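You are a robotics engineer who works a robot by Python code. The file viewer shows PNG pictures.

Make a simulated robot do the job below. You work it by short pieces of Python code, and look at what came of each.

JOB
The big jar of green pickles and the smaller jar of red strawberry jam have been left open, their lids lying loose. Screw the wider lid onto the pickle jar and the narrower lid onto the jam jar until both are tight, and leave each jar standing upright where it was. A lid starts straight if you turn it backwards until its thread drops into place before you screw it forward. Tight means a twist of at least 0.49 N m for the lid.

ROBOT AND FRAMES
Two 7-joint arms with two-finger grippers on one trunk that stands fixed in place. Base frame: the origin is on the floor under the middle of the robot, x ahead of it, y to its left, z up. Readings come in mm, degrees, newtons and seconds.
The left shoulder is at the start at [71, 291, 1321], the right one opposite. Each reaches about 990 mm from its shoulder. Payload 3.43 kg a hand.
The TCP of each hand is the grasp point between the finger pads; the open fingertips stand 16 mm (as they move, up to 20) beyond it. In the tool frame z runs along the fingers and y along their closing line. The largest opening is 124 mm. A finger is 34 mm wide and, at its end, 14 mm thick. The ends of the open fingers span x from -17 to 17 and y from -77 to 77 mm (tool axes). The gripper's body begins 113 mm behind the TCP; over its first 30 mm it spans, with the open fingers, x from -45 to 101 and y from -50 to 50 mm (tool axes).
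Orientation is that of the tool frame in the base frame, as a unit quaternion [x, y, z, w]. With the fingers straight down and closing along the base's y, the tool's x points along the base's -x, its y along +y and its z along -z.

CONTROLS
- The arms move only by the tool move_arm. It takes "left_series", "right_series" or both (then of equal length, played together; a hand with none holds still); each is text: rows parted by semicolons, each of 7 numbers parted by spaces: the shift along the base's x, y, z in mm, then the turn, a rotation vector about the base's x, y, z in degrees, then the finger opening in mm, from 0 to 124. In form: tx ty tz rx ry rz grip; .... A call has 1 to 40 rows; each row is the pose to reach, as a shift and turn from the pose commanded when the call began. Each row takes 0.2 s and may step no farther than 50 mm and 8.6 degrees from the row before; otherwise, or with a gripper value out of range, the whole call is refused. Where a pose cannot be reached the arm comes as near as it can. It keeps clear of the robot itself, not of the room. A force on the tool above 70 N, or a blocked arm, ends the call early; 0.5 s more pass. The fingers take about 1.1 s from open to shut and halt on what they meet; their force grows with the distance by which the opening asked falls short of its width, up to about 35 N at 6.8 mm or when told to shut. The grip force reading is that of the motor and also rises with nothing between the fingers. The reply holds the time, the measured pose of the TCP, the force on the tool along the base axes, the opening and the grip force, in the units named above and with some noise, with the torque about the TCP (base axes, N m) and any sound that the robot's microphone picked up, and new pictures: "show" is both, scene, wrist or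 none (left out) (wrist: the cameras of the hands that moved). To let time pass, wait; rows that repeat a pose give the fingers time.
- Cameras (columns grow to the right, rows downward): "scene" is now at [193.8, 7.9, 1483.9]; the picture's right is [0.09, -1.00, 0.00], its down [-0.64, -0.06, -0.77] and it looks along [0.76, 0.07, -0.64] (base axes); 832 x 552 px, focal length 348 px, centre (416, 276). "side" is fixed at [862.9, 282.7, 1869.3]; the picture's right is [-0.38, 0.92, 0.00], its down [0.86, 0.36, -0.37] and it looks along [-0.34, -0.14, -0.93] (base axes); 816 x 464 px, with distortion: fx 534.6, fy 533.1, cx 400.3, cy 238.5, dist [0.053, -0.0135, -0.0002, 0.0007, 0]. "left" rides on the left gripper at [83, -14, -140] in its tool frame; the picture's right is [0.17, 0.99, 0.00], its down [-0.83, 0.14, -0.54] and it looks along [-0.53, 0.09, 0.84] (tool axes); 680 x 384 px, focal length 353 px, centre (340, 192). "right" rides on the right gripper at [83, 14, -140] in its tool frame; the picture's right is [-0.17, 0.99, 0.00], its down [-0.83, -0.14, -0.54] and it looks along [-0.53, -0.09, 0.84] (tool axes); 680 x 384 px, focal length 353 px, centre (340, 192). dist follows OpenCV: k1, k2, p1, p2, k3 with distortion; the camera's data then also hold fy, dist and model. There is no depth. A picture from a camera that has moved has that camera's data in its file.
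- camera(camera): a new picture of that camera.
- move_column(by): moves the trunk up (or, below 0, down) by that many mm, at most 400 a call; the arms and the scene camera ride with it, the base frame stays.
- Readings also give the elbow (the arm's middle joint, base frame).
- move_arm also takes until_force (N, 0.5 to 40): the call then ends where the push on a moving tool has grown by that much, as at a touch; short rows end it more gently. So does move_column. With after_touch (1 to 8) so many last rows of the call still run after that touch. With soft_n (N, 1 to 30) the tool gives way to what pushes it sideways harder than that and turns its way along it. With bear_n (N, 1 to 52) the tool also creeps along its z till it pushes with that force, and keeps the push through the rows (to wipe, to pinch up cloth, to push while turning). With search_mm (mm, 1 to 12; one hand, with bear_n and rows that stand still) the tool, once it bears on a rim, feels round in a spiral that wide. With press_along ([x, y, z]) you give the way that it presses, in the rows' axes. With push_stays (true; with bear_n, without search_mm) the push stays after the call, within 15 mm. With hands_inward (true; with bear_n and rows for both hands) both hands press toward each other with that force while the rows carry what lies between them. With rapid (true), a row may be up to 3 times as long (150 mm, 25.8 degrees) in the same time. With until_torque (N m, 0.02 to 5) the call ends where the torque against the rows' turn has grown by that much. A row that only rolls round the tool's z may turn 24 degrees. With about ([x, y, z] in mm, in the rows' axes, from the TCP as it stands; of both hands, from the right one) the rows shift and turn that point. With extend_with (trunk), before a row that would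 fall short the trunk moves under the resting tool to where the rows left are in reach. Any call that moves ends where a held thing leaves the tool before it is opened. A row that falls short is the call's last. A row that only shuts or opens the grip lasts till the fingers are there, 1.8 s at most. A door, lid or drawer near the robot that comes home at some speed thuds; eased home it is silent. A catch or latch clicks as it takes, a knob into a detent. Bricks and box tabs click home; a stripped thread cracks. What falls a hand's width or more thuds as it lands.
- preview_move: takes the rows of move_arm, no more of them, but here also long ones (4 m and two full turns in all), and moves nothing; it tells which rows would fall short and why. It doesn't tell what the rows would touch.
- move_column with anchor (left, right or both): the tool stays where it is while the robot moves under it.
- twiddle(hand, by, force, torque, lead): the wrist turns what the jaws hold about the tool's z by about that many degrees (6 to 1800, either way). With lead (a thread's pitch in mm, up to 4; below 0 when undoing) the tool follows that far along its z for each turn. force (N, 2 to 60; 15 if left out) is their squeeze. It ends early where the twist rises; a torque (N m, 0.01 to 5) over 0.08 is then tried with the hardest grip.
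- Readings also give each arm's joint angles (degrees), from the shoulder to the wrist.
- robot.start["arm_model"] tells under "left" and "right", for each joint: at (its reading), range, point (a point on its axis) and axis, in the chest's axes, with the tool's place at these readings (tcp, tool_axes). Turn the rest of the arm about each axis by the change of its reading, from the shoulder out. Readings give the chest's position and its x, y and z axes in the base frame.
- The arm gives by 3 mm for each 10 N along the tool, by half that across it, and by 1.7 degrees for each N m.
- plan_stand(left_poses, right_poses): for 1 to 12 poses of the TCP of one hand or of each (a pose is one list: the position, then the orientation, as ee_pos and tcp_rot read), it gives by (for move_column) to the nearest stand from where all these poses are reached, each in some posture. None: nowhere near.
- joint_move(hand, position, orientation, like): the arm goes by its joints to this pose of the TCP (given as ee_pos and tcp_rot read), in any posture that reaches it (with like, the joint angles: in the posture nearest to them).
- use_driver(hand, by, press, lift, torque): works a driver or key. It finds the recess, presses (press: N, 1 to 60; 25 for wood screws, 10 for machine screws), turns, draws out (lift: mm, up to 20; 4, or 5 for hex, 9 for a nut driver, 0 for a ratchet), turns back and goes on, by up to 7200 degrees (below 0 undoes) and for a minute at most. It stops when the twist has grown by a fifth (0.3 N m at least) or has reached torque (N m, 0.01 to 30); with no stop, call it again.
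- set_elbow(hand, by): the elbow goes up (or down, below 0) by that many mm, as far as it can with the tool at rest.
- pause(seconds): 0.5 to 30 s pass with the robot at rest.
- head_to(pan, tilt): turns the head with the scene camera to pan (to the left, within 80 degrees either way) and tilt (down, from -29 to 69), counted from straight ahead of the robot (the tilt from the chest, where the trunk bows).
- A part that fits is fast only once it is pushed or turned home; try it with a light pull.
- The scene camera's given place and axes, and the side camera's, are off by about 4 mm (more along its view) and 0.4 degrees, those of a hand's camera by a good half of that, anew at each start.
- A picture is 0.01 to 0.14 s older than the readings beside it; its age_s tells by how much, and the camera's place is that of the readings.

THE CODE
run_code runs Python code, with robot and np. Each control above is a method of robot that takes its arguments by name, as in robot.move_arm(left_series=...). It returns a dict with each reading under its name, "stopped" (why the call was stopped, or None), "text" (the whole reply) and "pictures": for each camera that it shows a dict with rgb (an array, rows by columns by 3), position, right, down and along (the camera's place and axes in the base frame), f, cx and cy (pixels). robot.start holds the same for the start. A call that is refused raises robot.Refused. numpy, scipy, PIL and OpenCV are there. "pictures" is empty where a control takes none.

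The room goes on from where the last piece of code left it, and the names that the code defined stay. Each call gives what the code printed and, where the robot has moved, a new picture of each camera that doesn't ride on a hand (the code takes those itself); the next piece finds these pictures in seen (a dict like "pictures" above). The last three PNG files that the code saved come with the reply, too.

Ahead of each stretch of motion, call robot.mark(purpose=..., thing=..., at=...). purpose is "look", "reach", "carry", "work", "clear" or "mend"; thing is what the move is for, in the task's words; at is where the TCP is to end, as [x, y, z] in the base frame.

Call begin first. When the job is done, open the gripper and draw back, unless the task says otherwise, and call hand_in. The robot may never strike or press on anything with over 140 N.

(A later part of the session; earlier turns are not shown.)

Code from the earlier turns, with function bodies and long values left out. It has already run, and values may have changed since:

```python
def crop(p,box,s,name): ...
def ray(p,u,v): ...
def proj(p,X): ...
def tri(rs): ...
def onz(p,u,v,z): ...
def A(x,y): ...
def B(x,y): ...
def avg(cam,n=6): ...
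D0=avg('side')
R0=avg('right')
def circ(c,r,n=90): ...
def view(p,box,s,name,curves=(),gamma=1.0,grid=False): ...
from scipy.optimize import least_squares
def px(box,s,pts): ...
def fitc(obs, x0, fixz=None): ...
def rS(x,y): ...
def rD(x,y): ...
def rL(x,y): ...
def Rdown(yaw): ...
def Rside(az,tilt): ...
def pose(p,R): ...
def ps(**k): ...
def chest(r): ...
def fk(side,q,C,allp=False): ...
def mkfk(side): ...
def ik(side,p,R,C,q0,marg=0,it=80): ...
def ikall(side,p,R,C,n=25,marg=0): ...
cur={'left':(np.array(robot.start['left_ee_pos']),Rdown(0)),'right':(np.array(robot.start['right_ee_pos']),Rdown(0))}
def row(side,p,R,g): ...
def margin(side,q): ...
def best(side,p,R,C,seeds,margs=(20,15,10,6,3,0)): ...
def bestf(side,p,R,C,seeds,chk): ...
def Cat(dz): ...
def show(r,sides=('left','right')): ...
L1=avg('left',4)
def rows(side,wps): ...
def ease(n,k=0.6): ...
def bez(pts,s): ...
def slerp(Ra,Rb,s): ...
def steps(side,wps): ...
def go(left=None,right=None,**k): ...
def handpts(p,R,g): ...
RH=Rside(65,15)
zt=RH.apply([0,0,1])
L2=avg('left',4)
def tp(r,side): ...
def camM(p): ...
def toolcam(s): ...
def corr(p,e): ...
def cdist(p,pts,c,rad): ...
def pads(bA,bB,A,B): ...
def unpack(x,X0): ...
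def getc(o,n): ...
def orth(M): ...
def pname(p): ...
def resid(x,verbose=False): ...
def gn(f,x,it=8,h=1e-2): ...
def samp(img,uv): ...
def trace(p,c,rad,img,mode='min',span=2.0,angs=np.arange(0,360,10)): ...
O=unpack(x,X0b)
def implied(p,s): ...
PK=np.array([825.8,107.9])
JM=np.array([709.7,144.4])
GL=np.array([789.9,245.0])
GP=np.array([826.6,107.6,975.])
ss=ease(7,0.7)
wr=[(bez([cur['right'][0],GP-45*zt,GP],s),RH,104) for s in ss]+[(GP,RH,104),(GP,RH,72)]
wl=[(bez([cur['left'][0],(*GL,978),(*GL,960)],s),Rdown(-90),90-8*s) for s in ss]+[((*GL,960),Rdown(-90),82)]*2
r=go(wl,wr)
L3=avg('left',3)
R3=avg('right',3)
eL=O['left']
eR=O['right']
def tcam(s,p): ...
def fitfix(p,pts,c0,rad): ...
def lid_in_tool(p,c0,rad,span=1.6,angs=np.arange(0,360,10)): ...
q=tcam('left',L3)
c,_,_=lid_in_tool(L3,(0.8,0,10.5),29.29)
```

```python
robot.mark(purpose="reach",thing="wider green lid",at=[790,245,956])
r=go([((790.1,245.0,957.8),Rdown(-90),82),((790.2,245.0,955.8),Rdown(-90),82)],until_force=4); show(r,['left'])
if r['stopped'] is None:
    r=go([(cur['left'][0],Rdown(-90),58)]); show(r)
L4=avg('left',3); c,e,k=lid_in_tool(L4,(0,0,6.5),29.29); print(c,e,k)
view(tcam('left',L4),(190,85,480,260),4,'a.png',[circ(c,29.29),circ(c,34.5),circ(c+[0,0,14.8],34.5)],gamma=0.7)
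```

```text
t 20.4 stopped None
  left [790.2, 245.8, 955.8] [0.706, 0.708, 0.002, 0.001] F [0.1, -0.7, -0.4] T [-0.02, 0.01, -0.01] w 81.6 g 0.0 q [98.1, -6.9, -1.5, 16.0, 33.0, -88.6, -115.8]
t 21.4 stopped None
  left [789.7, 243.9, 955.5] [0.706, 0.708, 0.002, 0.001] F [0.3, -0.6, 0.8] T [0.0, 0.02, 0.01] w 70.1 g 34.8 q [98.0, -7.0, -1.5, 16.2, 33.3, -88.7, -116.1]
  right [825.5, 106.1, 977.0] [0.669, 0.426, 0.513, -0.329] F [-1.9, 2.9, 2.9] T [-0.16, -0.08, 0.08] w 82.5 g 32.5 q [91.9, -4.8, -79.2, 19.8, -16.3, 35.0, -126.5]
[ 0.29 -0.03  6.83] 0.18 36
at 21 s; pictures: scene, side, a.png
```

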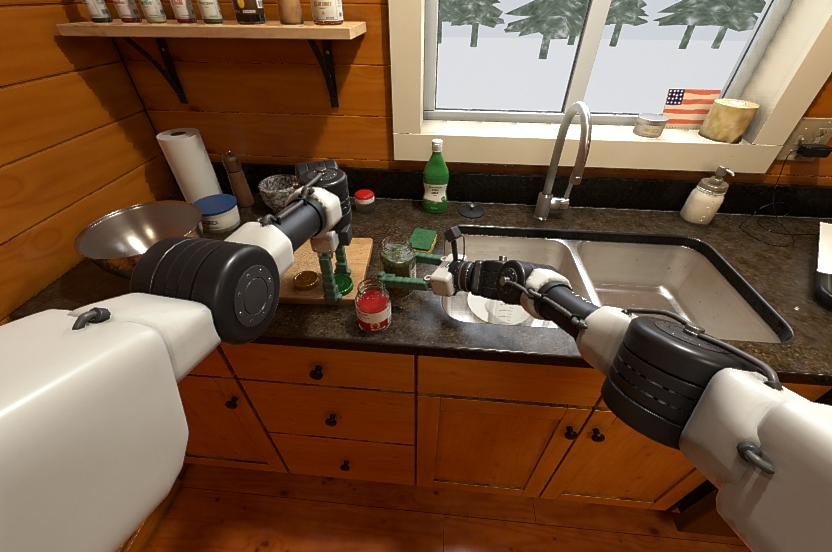

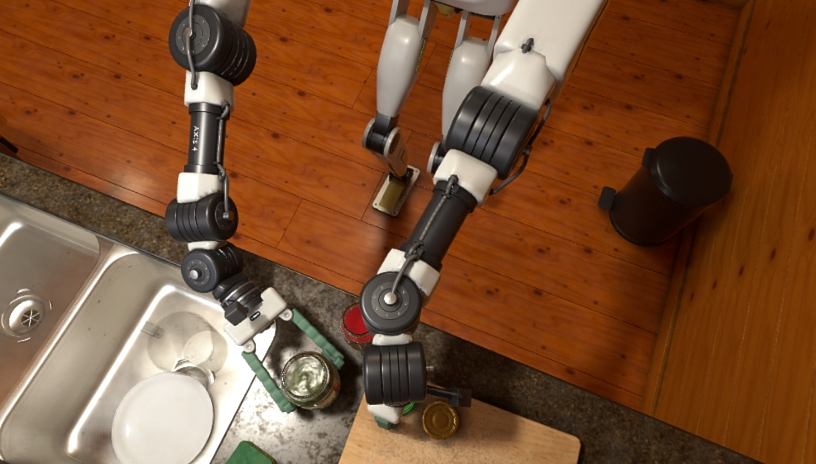

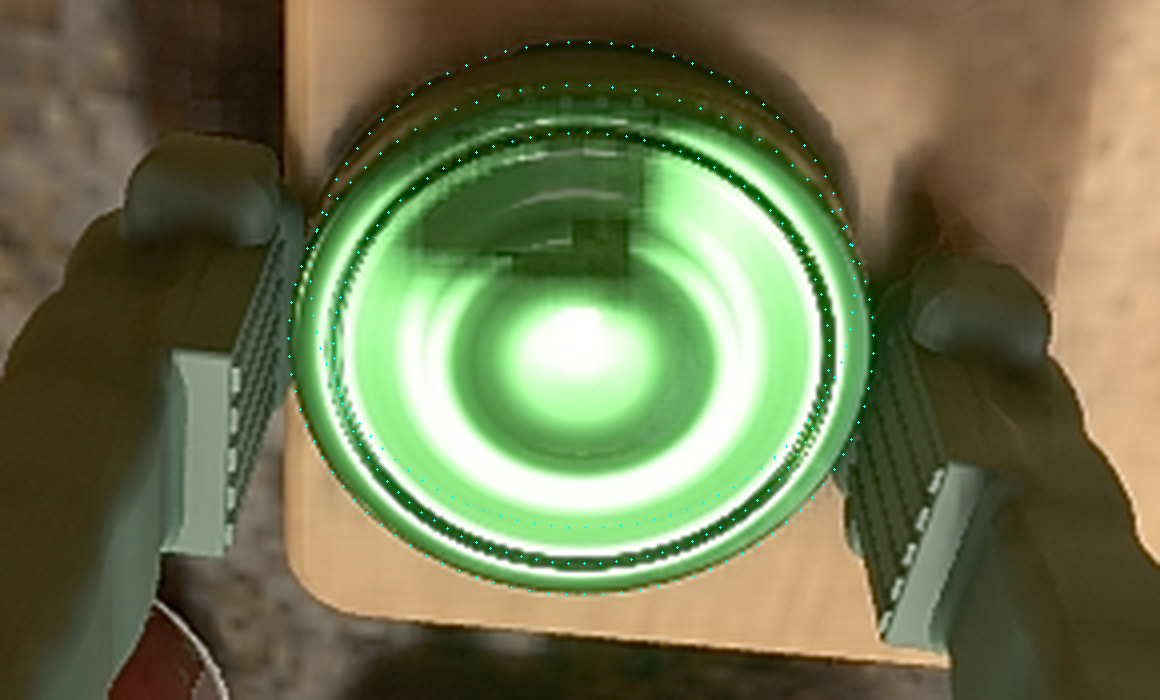

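```python
W=np.array([752.,53.]); JOFF=GP[:2]-PK   # commanded TCP minus jar axis
WP=np.array([*(W+JOFF),975.])
n=16
def jarpath(A,B,n,ctrl,lift=8):
    out=[]
    for i in range(1,n+1):
        u=np.clip((i-1.5)/(n-3.5),0,1); s=0.5-0.5*np.cos(np.pi*u)
        p=bez([A,ctrl,B],s); h=min(1,i/2.0,(n-i)/3.0); p[2]=A[2]+(B[2]-A[2])*s+lift*np.sin(h*np.pi/2)
        out.append((p,RH,72))
    return out
wr=jarpath(GP,WP,n,np.array([803,52,975.]))
p0=cur['left'][0]; wl=[]
for i,s in enumerate(ease(n,0.7)):
    p=bez([p0,p0+[0,0,95],(785,244,1115),(775,150,1108),(*W,1100)],s); u=np.clip((s-0.12)/0.88,0,1)
    wl.append((p,Rdown(-90-80*u),58))
print(steps('left',wl),steps('right',wr))
for (p,R,g),(pl,Rl,_) in zip(wr,wl):
    h=handpts(p,R,83); print(np.round(p),'finger-jam',np.hypot(*(h[:,:2]-JM).T).min().round()-37,'jar-jam',np.hypot(*(p[:2]-JM)).round()-37-41.5,'| lid',np.round(pl),np.hypot(*(pl[:2]-p[:2])).round(),np.hypot(*(pl[:2]-JM)).round())
ext=[((*W,1062),Rdown(-170),58)]+[((*W,1062),Rdown(y),58) for y in range(-150,171,20)]
print(robot.preview_move(left_series=rows('left',wl),right_series=rows('right',wr))['text'])
def rowy(p,yaw,g,y0): return ' '.join('%.2f'%a for a in list(np.array(p)-cur['left'][0])+[0,0,yaw-y0,g])
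print(robot.preview_move(left_series=rows('left',wl)+'; '+'; '.join(rowy((*W,1062),y,58,-90) for y in range(-170,191,20)))['text'])
```

```text
[24.7  7.9] [11.6  0. ]
[827. 108. 981.] finger-jam 28.0 jar-jam 44.5 | lid [790. 245. 965.] 142.0 129.0
[826. 107. 983.] finger-jam 28.0 jar-jam 44.5 | lid [790. 245. 979.] 142.0 129.0
[825. 104. 983.] finger-jam 28.0 jar-jam 43.5 | lid [790. 244. 997.] 145.0 128.0
[822.  97. 983.] finger-jam 28.0 jar-jam 43.5 | lid [ 789.  243. 1017.] 149.0 127.0
[817.  89. 983.] finger-jam 27.0 jar-jam 42.5 | lid [ 788.  240. 1037.] 153.0 123.0
[811.  80. 983.] finger-jam 25.0 jar-jam 41.5 | lid [ 787.  233. 1056.] 155.0 118.0
[803.  72. 983.] finger-jam 22.0 jar-jam 39.5 | lid [ 785.  223. 1073.] 153.0 109.0
[794.  64. 983.] finger-jam 19.0 jar-jam 37.5 | lid [ 782.  209. 1086.] 145.0 97.0
[784.  59. 983.] finger-jam 16.0 jar-jam 34.5 | lid [ 779.  190. 1096.] 131.0 83.0
[775.  55. 983.] finger-jam 14.0 jar-jam 31.5 | lid [ 775.  168. 1101.] 112.0 69.0
[766.  54. 983.] finger-jam 12.0 jar-jam 28.5 | lid [ 771.  144. 1104.] 90.0 61.0
[759.  53. 983.] finger-jam 11.0 jar-jam 25.5 | lid [ 766.  119. 1104.] 67.0 62.0
[754.  53. 983.] finger-jam 11.0 jar-jam 23.5 | lid [ 762.   97. 1103.] 45.0 70.0
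[753.  53. 982.] finger-jam 11.0 jar-jam 22.5 | lid [ 758.   78. 1102.] 25.0 82.0
[753.  53. 979.] finger-jam 11.0 jar-jam 22.5 | lid [ 754.   63. 1101.] 10.0 93.0
[753.  53. 975.] finger-jam 11.0 jar-jam 22.5 | lid [ 752.   53. 1100.] 1.0 101.0
every row is in reach
left hand would fall short: row 35 (row 35: the arm would meet the robot's body; short by 0.0 mm and 22.0 degrees; another posture of the arm reaches the last pose; with extend_with the robot looks for a place from which the rows are in reach)
at 21 s; pictures: scene, side
```

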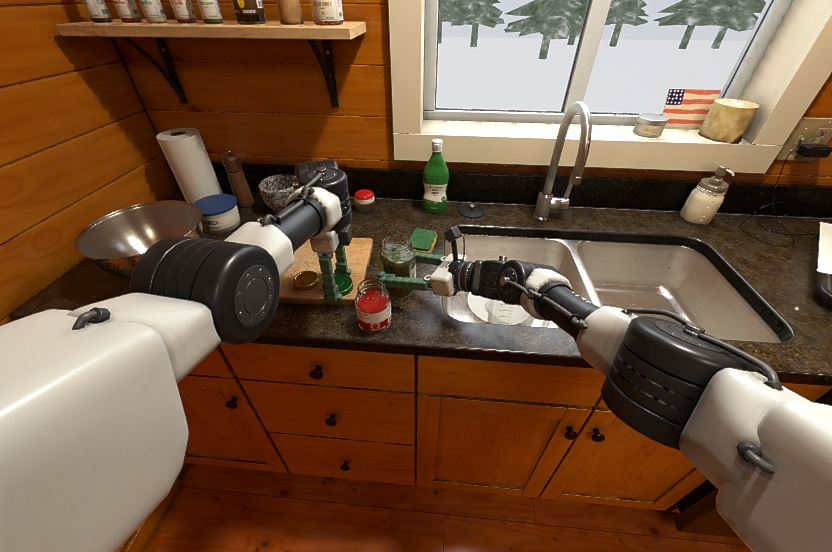

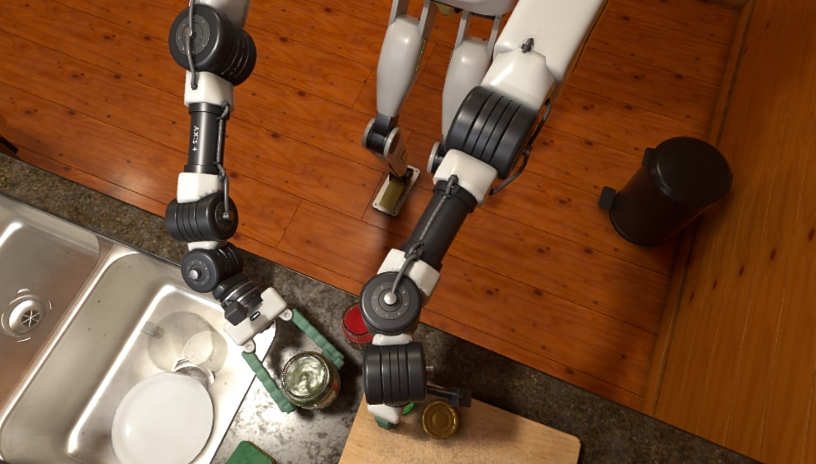

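```python
WP[2]=977.
wr=jarpath(GP,WP,n,np.array([803,52,976.]))
robot.mark(purpose="carry",thing="wider green lid to the pickle jar, jar drawn within reach",at=[752,53,1100])
r=go(wl,wr); show(r); print(r['text'][-420:])
L5=avg('left',3);R5=avg('right',3)
c,e,k=lid_in_tool(L5,(0,0,6.5),29.29); print(c,e,k)
cv=[circ([*W,1046.8],31.5),circ([*W,918.6],41.5),circ([*W,1005],41.5),circ(*getc(O,'jm'))]
view(corr(L5,eL),(0,0,680,384),2,'a.png',cv,gamma=0.8)
view(corr(R5,eR),(0,0,680,384),2,'b.png',cv,gamma=0.8)
```

```text
t 26.2 stopped stopped in row 13 (right hand): the held thing left the tool; the commanded pose is now the measured one
  left [771.0, 145.3, 1103.2] [0.96, 0.281, -0.001, 0.0] F [-0.1, 1.0, -0.3] T [-0.05, 0.02, 0.0] w 70.1 g 34.9 q [110.1, -8.3, 10.7, 14.8, -50.9, -104.8, -90.1]
  right [764.7, 55.7, 984.2] [0.67, 0.427, 0.512, -0.328] F [0.0, 0.3, -0.3] T [0.02, -0.02, -0.02] w 72.5 g 0.0 q [84.2, 17.2, -72.0, 61.4, -18.9, 15.6, -126.9]
allow a turn about the tool's z of: [80.0, -80.0]
right joints allow a turn about the tool's z of: [270.0, -100.0]
trunk travel left (down, up): [-474.0, 116.0]
chest position: [53.3, 2.3, 1328.0]
chest axes: [[0.9029, -0.0011, -0.4299], [0.0002, 1.0, -0.0021], [0.4299, 0.0018, 0.9029]]
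head pan, tilt: [5.2, 39.8]
stopped in row 13 (right hand): the held thing left the tool; the commanded pose is now the measured one
[0.25 0.09 7.13] 0.11 22
at 26 s; pictures: scene, side, a.png, b.png
```

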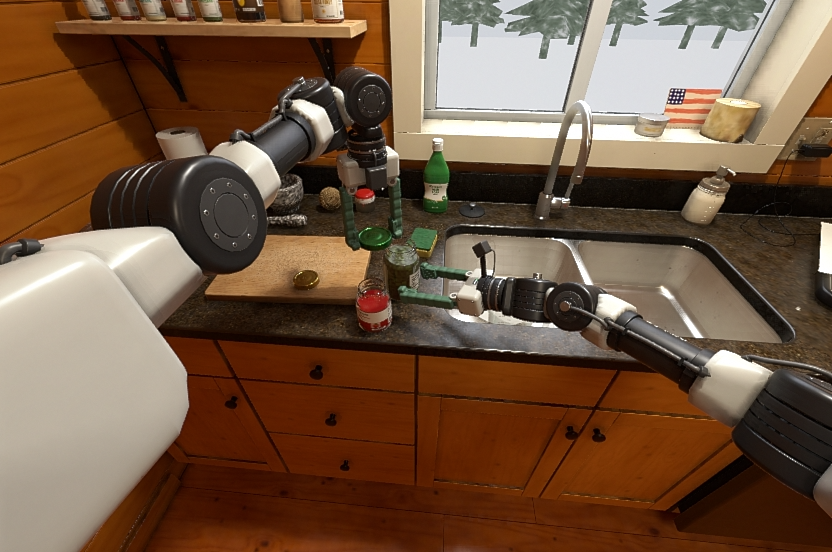

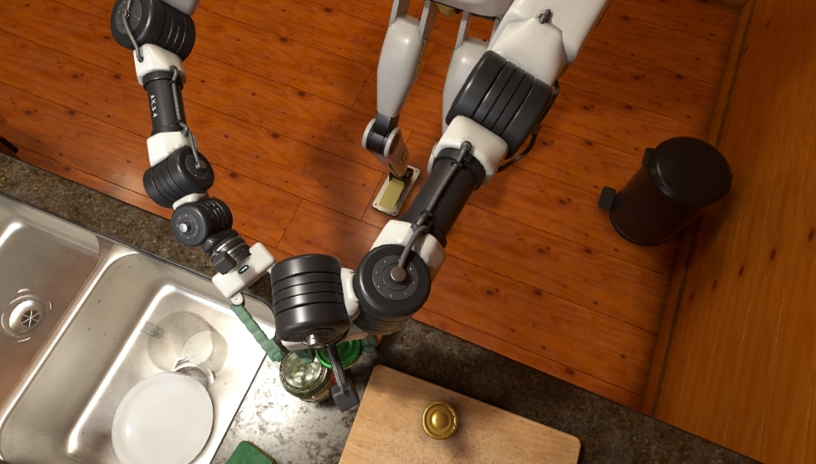

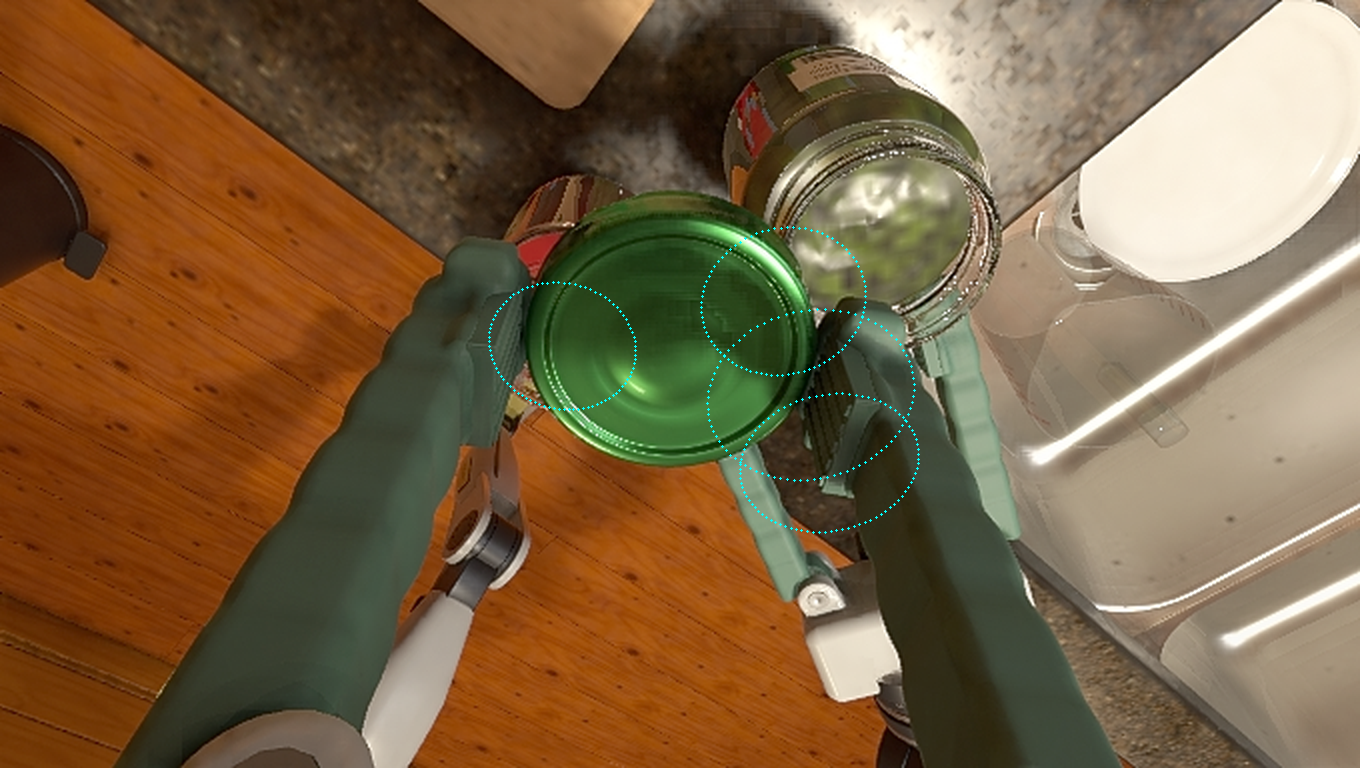

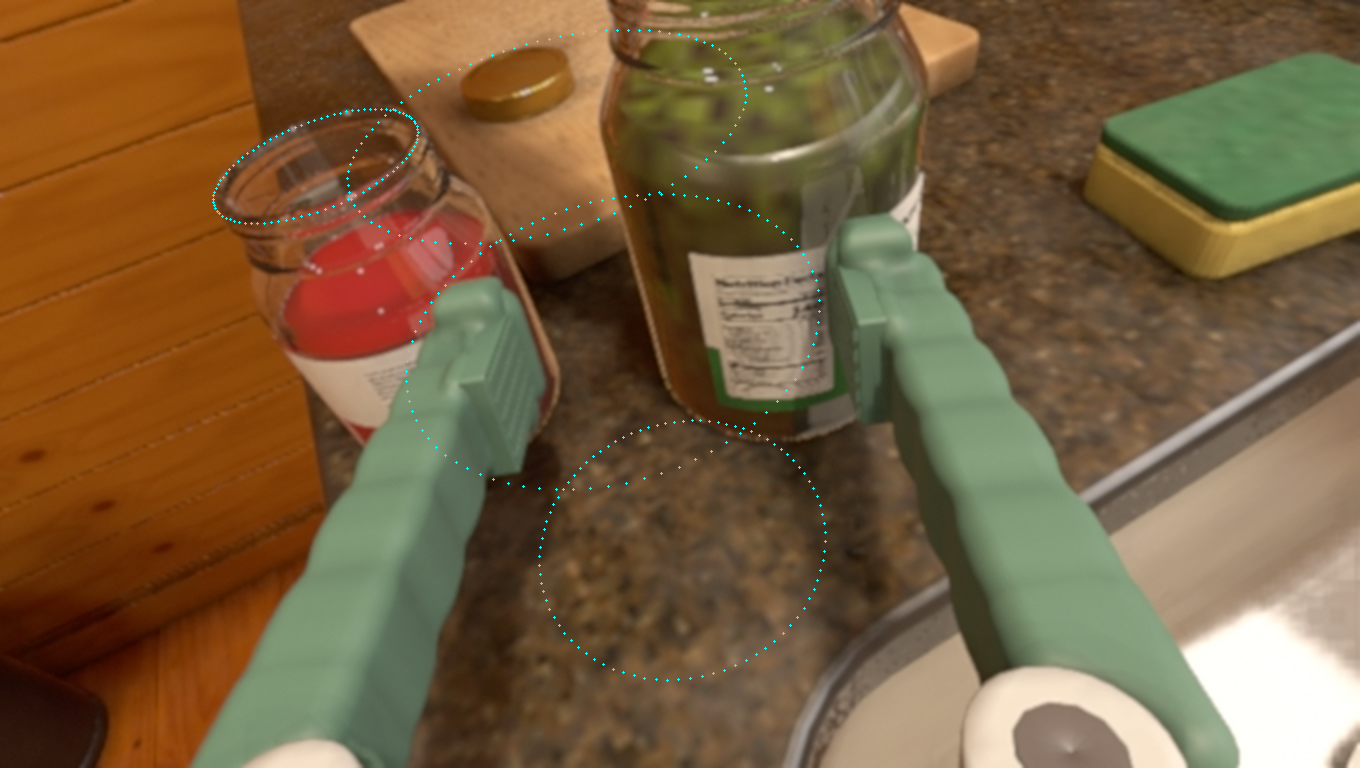

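```python
print(r['text'][:900])
cL5=corr(L5,eL); cR5=corr(R5,eR)
view(cL5,(345,10,515,190),6,'a.png',gamma=0.8)
view(R3,(190,100,500,330),4,'b.png',gamma=0.8)
S5=avg('scene',3); view(S5,(340,225,480,345),7,'c.png',gamma=0.7)
```

```text
time_s: 26.2
left_ee_pos: [771.0, 145.3, 1103.2]
left_tcp_rot: [0.96, 0.281, -0.001, 0.0]
left_force: [-0.1, 1.0, -0.3]
left_ft_torque: [-0.05, 0.02, 0.0]
left_gripper_width: 70.1
left_grasp_force: 34.9
left_joint angles: [110.1, -8.3, 10.7, 14.8, -50.9, -104.8, -90.1]
left_elbow: [450.3, 240.3, 1317.9]
right_ee_pos: [764.7, 55.7, 984.2]
right_tcp_rot: [0.67, 0.427, 0.512, -0.328]
right_force: [0.0, 0.3, -0.3]
right_ft_torque: [0.02, -0.02, -0.02]
right_gripper_width: 72.5
right_grasp_force: 0.0
right_joint angles: [84.2, 17.2, -72.0, 61.4, -18.9, 15.6, -126.9]
right_elbow: [396.5, -375.9, 1134.6]
left joints allow a turn about the tool's z of: [80.0, -80.0]
right joints allow a turn about the tool's z of: [270.0, -100.0]
trunk travel left (down, up): [-474.0, 116.0]
chest position: [53.3, 2.3, 1328.0]
chest axes: [[0.9029, -0.0011, -0.4299], [0.0002, 1.0, -0.0021], [0.4299, 0.0018, 0.90
at 26 s; pictures: a.png, b.png, c.png
```

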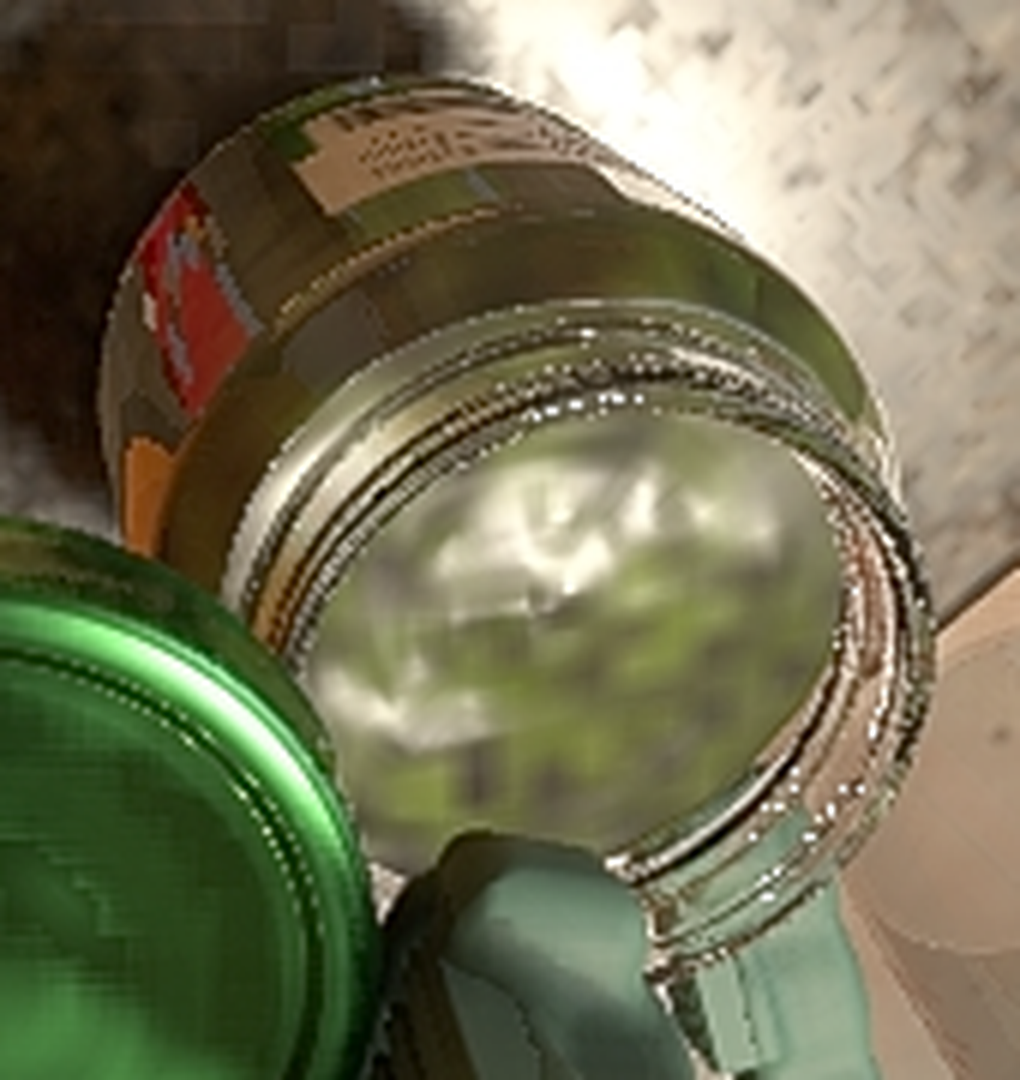

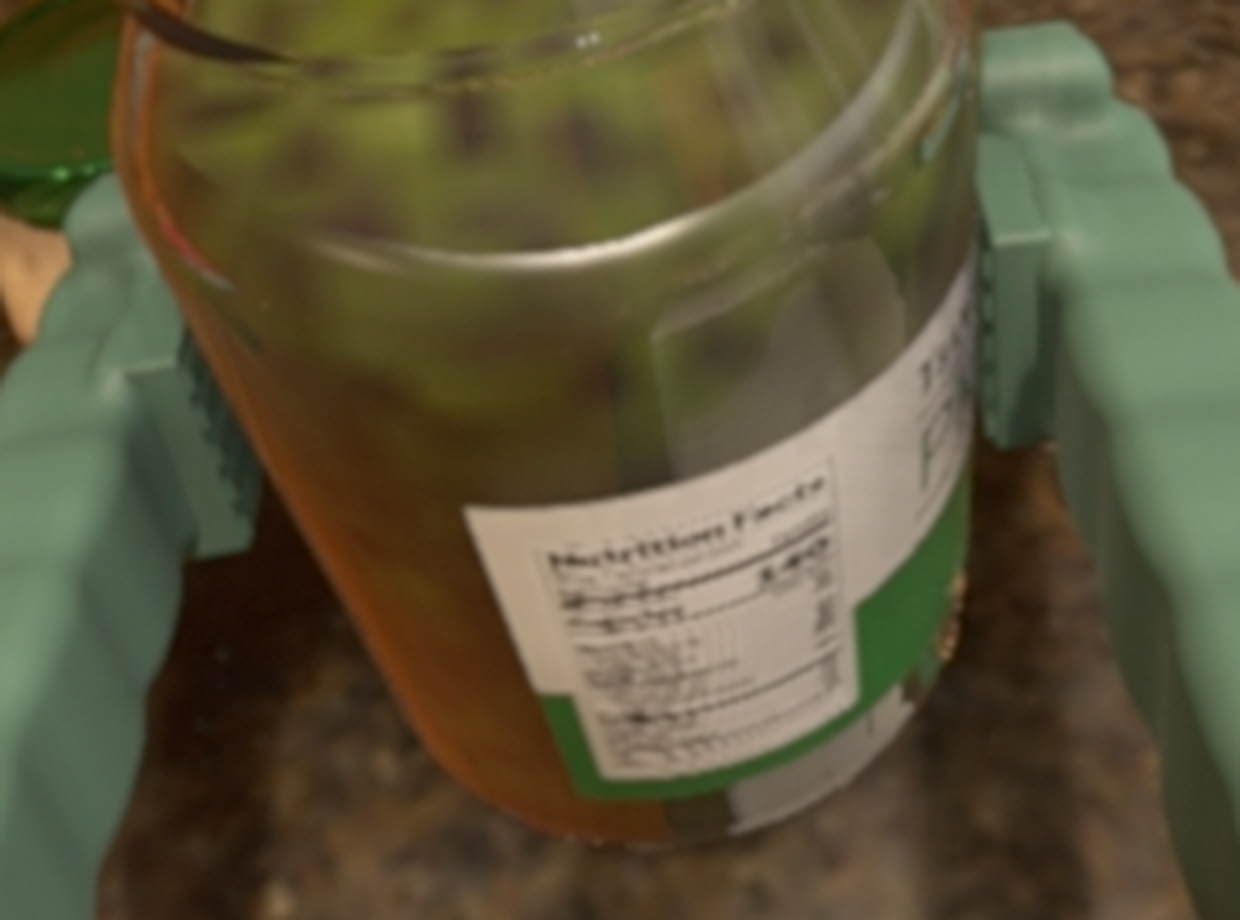

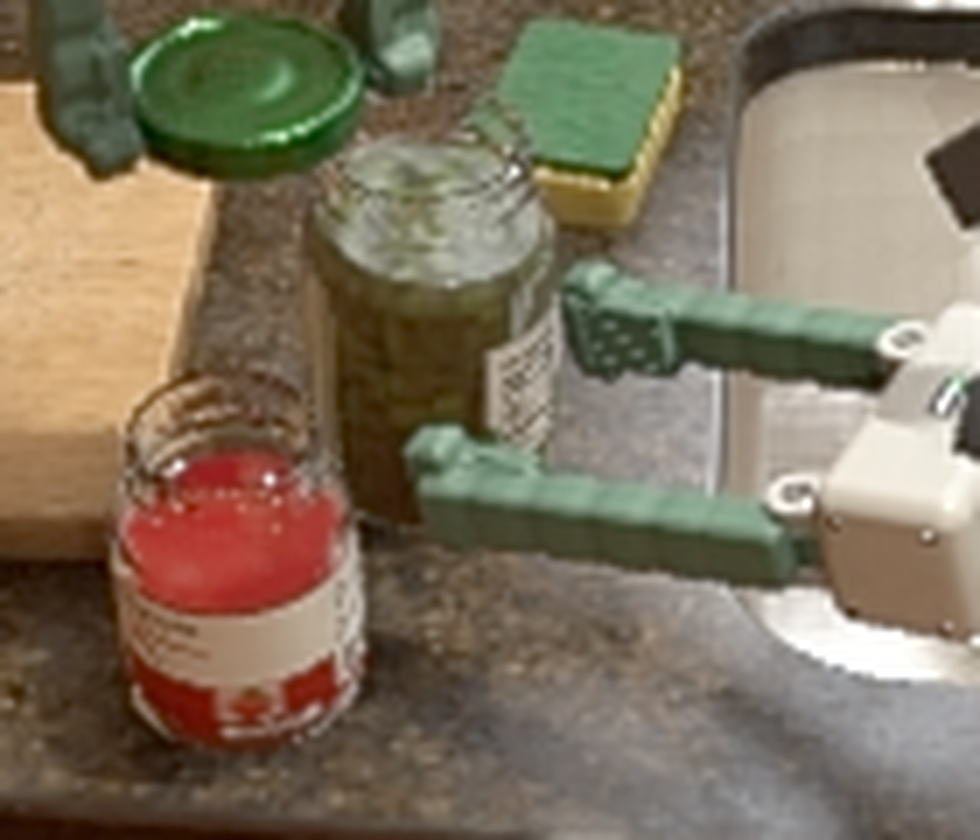

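```python
pk5=px((345,10),6,[(300,660),(370,535),(480,440),(620,392),(760,415),(870,500),(920,630),(895,770),(810,890),(700,960)])
pkb5=px((345,10),6,[(100,370),(130,260),(200,160),(290,100),(400,73),(500,90)])
print(fitfix(cL5,pk5,[815,97,1047],31.5),fitc([(cL5,pk5)],[815,97,1047,31.5],1046.8),fitc([(cL5,pkb5)],[815,97,918,41],918.6))
pkbR5=np.array([(668,385),(700,420),(770,440),(830,432)])/2
print(cdist(cR5,pkbR5,[812,98,918.6],41.5))
D5=avg('side',3)
cD=corr(D5,O['side']); P_,R_=tp(r,'right')
gr=np.array([(0,y,z) for y in(-50,-40,-30,30,40,50) for z in range(-120,30,10)])
view(cD,(190,225,345,405),6,'a.png',[P_+R_.apply(gr+[10,0,0])],gamma=0.8)
tq=tcam('right',R5)
view(tq,(0,0,680,384),2,'b.png',[np.array([(10,y,z) for y in(-45,-35,35,45) for z in range(-100,30,10)])],gamma=0.8)
cR=corr(R0,eR);
view(D0,(200,0,345,100),8,'c.png',gamma=0.7)
```

```text
(array([ 816.11,   97.73, 1042.84]), np.float64(0.57)) (array([ 816.5,   99.7, 1046.8,   30.9]), np.float64(0.31)) (array([816. , 100.4, 918.6,  41.5]), np.float64(0.08))
[5.56652467 6.60676868 5.30145764 2.88067316]
at 26 s; pictures: a.png, b.png, c.png
```

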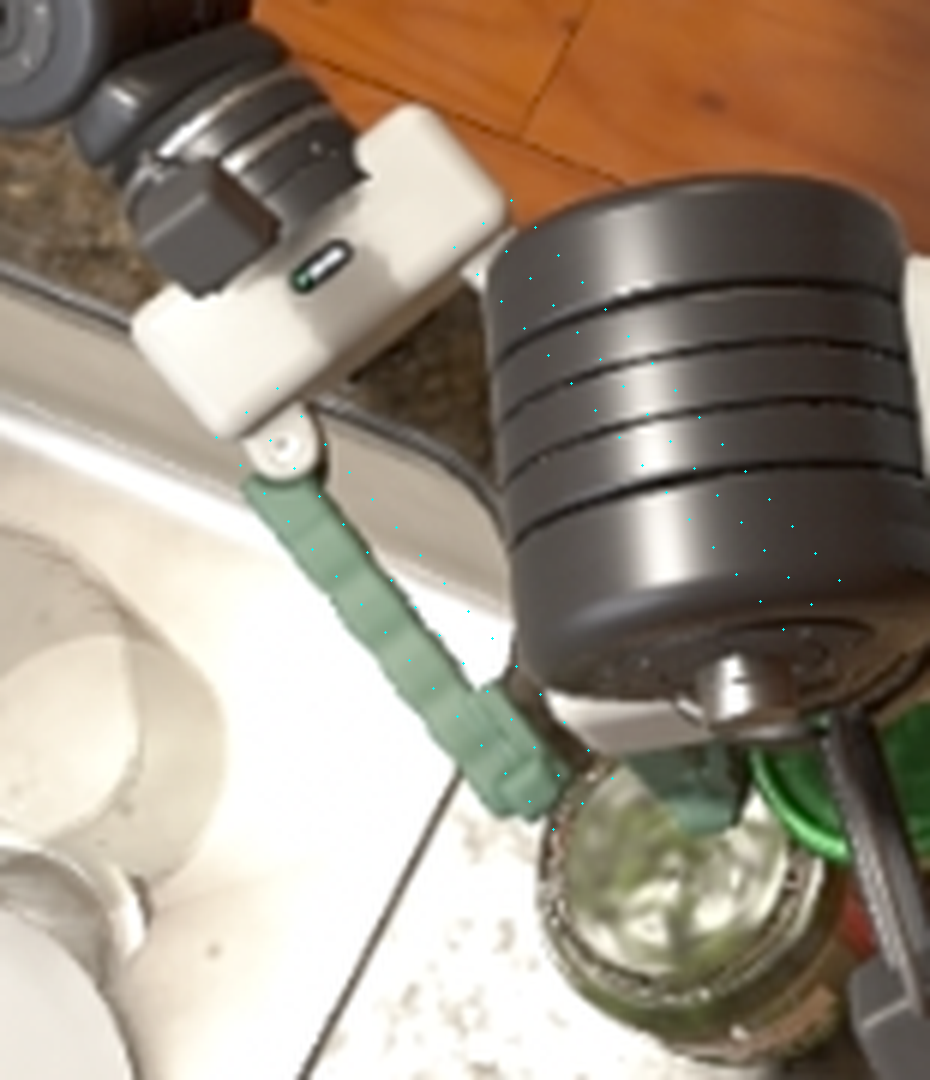

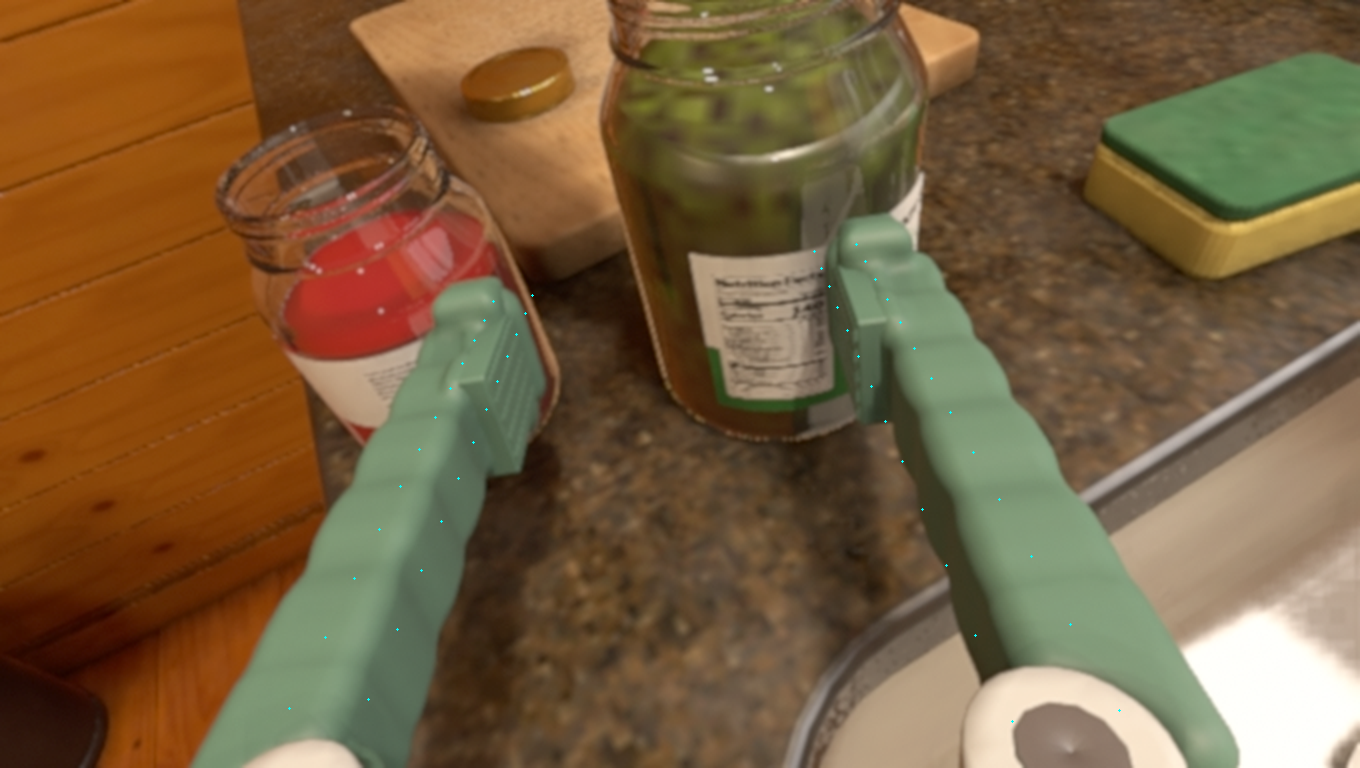

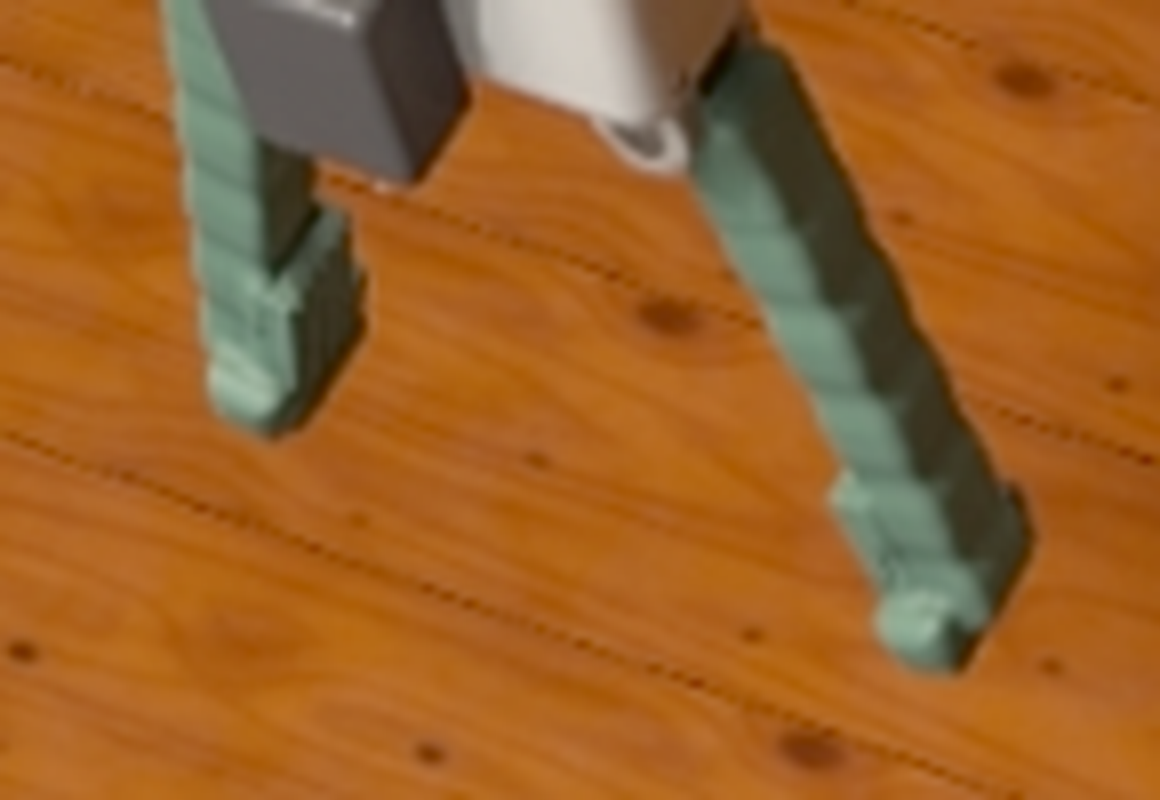

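```python
PKn=np.array([816.2,100.2])
def hdir(az): return np.array([np.cos(np.radians(az)),np.sin(np.radians(az)),0]),np.array([-np.sin(np.radians(az)),np.cos(np.radians(az)),0])
def yaw_of(R): x=R.apply([1,0,0]); return np.degrees(np.arctan2(-x[1],-x[0]))
print(cur['left'][0],yaw_of(cur['left'][1]),cur['right'][0])
def fingerpts(p,R,g):
    o=g/2+17
    loc=[(x,sg*y,z) for x in(-15,0,15) for sg in(-1,1) for y,z in [(g/2,20),(o-2,20)]+[(o+(o-55)*z/110,z) for z in range(-110,16,5)]]
    return np.array(p)+R.apply(loc)
def cl(p,R,g,c,rad): return round(np.hypot(*(fingerpts(p,R,g)[:,:2]-c).T).min()-rad,1)
for az,t in [(60,8),(65,8),(65,12)]:
    a,l=hdir(az); R=Rside(az,t); G=np.array([*PKn,966])+14*a+[0.8,-0.3,0]
    print(az,t,G.round(1),robot.preview_move(right_series=rows('right',[(G-80*a,R,100),(G,R,100)]))['text'],cl(G,R,100,JM,37))
y0=yaw_of(cur['left'][1])
for Wc in [(752,53),(760,50),(768,55),(740,45),(730,40),(722,35)]:
    s='; '.join([rowy((*Wc,1100),-170,58,y0),rowy((*Wc,1058),-170,58,y0)]+[rowy((*Wc,1058),y,58,y0) for y in range(-150,171,20)])
    print(Wc,robot.preview_move(left_series=s)['text'][:150],[(az,cl(np.array([*Wc,966])+14*hdir(az)[0],Rside(az,8),86,JM,37)) for az in (40,50,60,70,80,90)])
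```

```text
[ 771.   145.3 1103.2] -147.36958263647526 [764.7  55.7 984.2]
60 8 [824. 112. 966.] every row is in reach 13.9
65 8 [822.9 112.6 966. ] right hand would fall short: row 2 (row 2: the arm is stretched; short by 3.0 mm and 0.0 degrees; the last pose is in reach with the trunk moved by -150.0 mm; with extend_with the robot looks for a place from which the rows are in reach) 13.6
65 12 [822.9 112.6 966. ] every row is in reach 13.5
(752, 53) left hand would fall short: row 19 (row 19: the arm would meet the robot's body; short by 0.0 mm and 3.0 degrees; another posture of the arm reaches t [(40, np.float64(-0.5)), (50, np.float64(-4.3)), (60, np.float64(-4.1)), (70, np.float64(0.8)), (80, np.float64(9.8)), (90, np.float64(18.5))]
(760, 50) left hand would fall short: row 18, 19 (row 18: the arm would meet the robot's body; short by 0.0 mm and 3.0 degrees; another posture of the arm reach [(40, np.float64(7.2)), (50, np.float64(2.6)), (60, np.float64(1.8)), (70, np.float64(4.6)), (80, np.float64(12.0)), (90, np.float64(22.0))]
(768, 55) left hand would fall short: row 18, 19 (row 18: the arm would meet the robot's body; short by 0.0 mm and 6.0 degrees; another posture of the arm reach [(40, np.float64(8.9)), (50, np.float64(4.4)), (60, np.float64(1.6)), (70, np.float64(2.3)), (80, np.float64(7.6)), (90, np.float64(16.5))]
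(740, 45) every row is in reach [(40, np.float64(-0.7)), (50, np.float64(-1.2)), (60, np.float64(2.4)), (70, np.float64(10.4)), (80, np.float64(19.9)), (90, np.float64(27.8))]
(730, 40) every row is in reach [(40, np.float64(1.4)), (50, np.float64(2.6)), (60, np.float64(8.9)), (70, np.float64(18.4)), (80, np.float64(26.6)), (90, np.float64(35.2))]
(722, 35) every row is in reach [(40, np.float64(5.0)), (50, np.float64(8.5)), (60, np.float64(16.2)), (70, np.float64(26.0)), (80, np.float64(33.7)), (90, np.float64(42.7))]
at 26 s; pictures: scene, side
```

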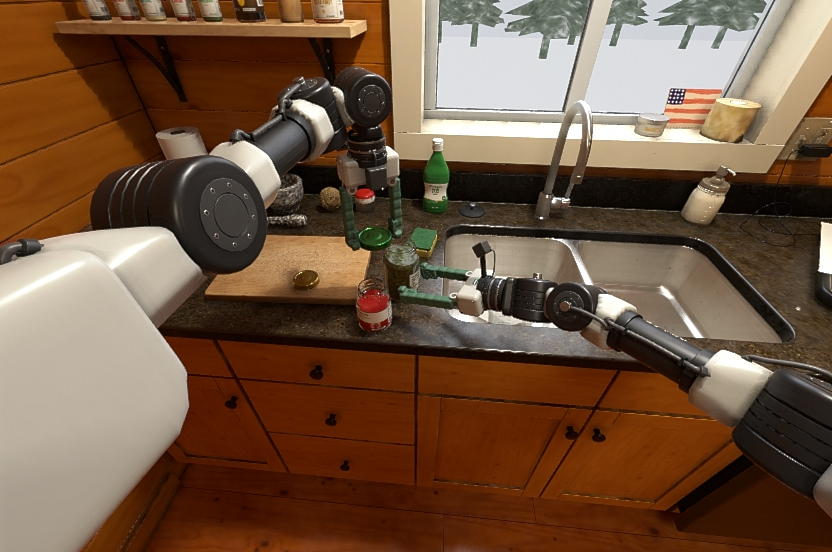

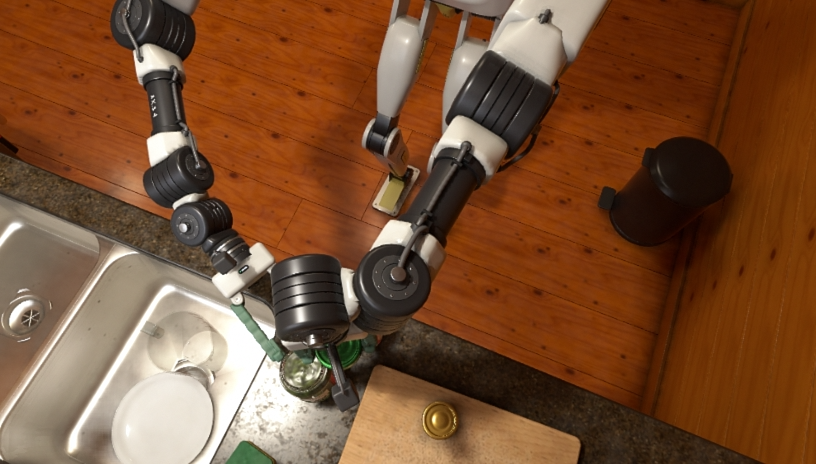

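```python
RH=Rside(60,8); a60,l60=hdir(60); GP=np.array([823.8,112.0,966.])
p0,Ra=cur['right']; wr=[]
n=9
for s in ease(n,0.6):
    p=bez([p0,GP-100*a60+[0,0,10],GP-75*a60+[0,0,3],GP-45*a60,GP],s)
    wr.append((p,slerp(Ra,RH,min(1,s*2.5)),72.5+(100-72.5)*min(1,s*3.2)))
for p,R,g in wr: print(p.round(),round(g),cl(p,R,g,JM,37),cl(p,R,g,PKn,41.5))
def inner(p,R,g):
    th=(g-66)/58*0.32
    loc=[(x,sg*(g/2+z*th),z) for x in(-15,0,15) for sg in(-1,1) for z in range(-22,21,3)]
    return np.array(p)+R.apply(loc)
print([round(np.hypot(*(inner(p,R,g)[:,:2]-PKn).T).min()-41.5,1) for p,R,g in [(p0,Ra,72.5)]+wr])
print(steps('right',wr),robot.preview_move(right_series=rows('right',wr))['text'])
```

```text
[767.  49. 982.] 78 17.3 5.7
[771.  44. 979.] 86 20.6 14.5
[777.  42. 976.] 97 19.3 21.5
[784.  48. 972.] 100 16.0 20.9
[792.  59. 969.] 100 11.3 14.7
[801.  74. 968.] 100 9.2 8.7
[811.  89. 966.] 100 10.8 8.1
[818. 103. 966.] 100 12.5 12.0
[824. 112. 966.] 100 13.7 17.1
[np.float64(-1.7), np.float64(6.2), np.float64(15.7), np.float64(23.8), np.float64(23.9), np.float64(18.1), np.float64(12.4), np.float64(8.9), np.float64(6.0), np.float64(4.0)]
[17.9  2.7] every row is in reach
at 26 s; pictures: scene, side
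```

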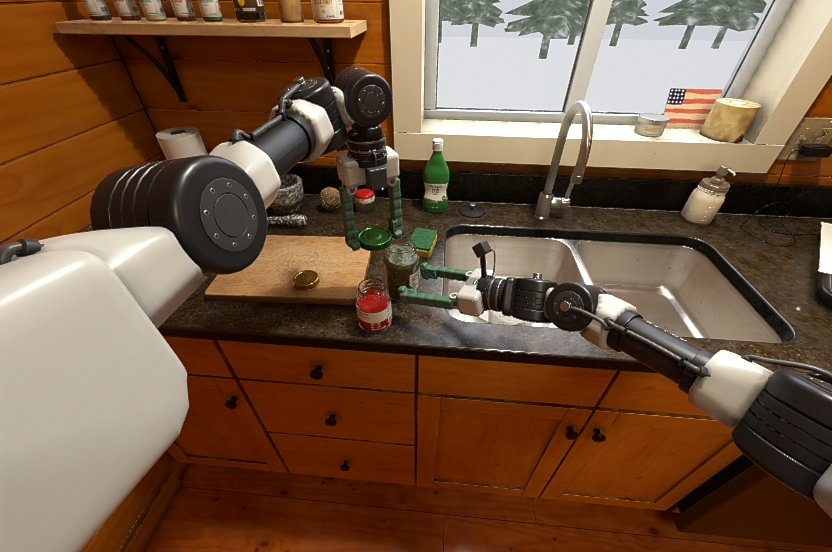

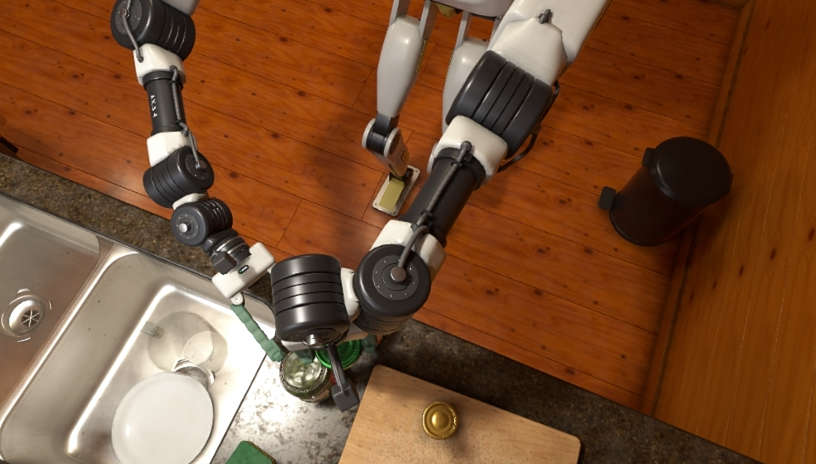

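```python
robot.mark(purpose="mend",thing="pickle jar, gripped anew after it slipped",at=[824,112,966])
r=go(right=wr+[(GP,RH,100),(GP,RH,0)]); show(r,['right'])
R6=avg('right',3);L6=avg('left',3)
cv=[circ([*PKn,1046.8],31.5),circ([*PKn,918.6],41.5),circ(*getc(O,'jm'))]
view(corr(L6,eL),(0,0,680,384),2,'a.png',cv,gamma=0.8)
view(corr(R6,eR),(0,0,680,384),2,'b.png',cv,gamma=0.8)
```

```text
t 29.7 stopped None
  right [823.6, 111.6, 966.7] [0.654, 0.378, 0.568, -0.327] F [-1.9, 1.6, 1.1] T [-0.27, -0.02, -0.04] w 84.9 g 33.5 q [85.3, -1.9, -72.1, 28.4, -9.1, 29.1, -129.9]
at 30 s; pictures: scene, side, a.png, b.png
```

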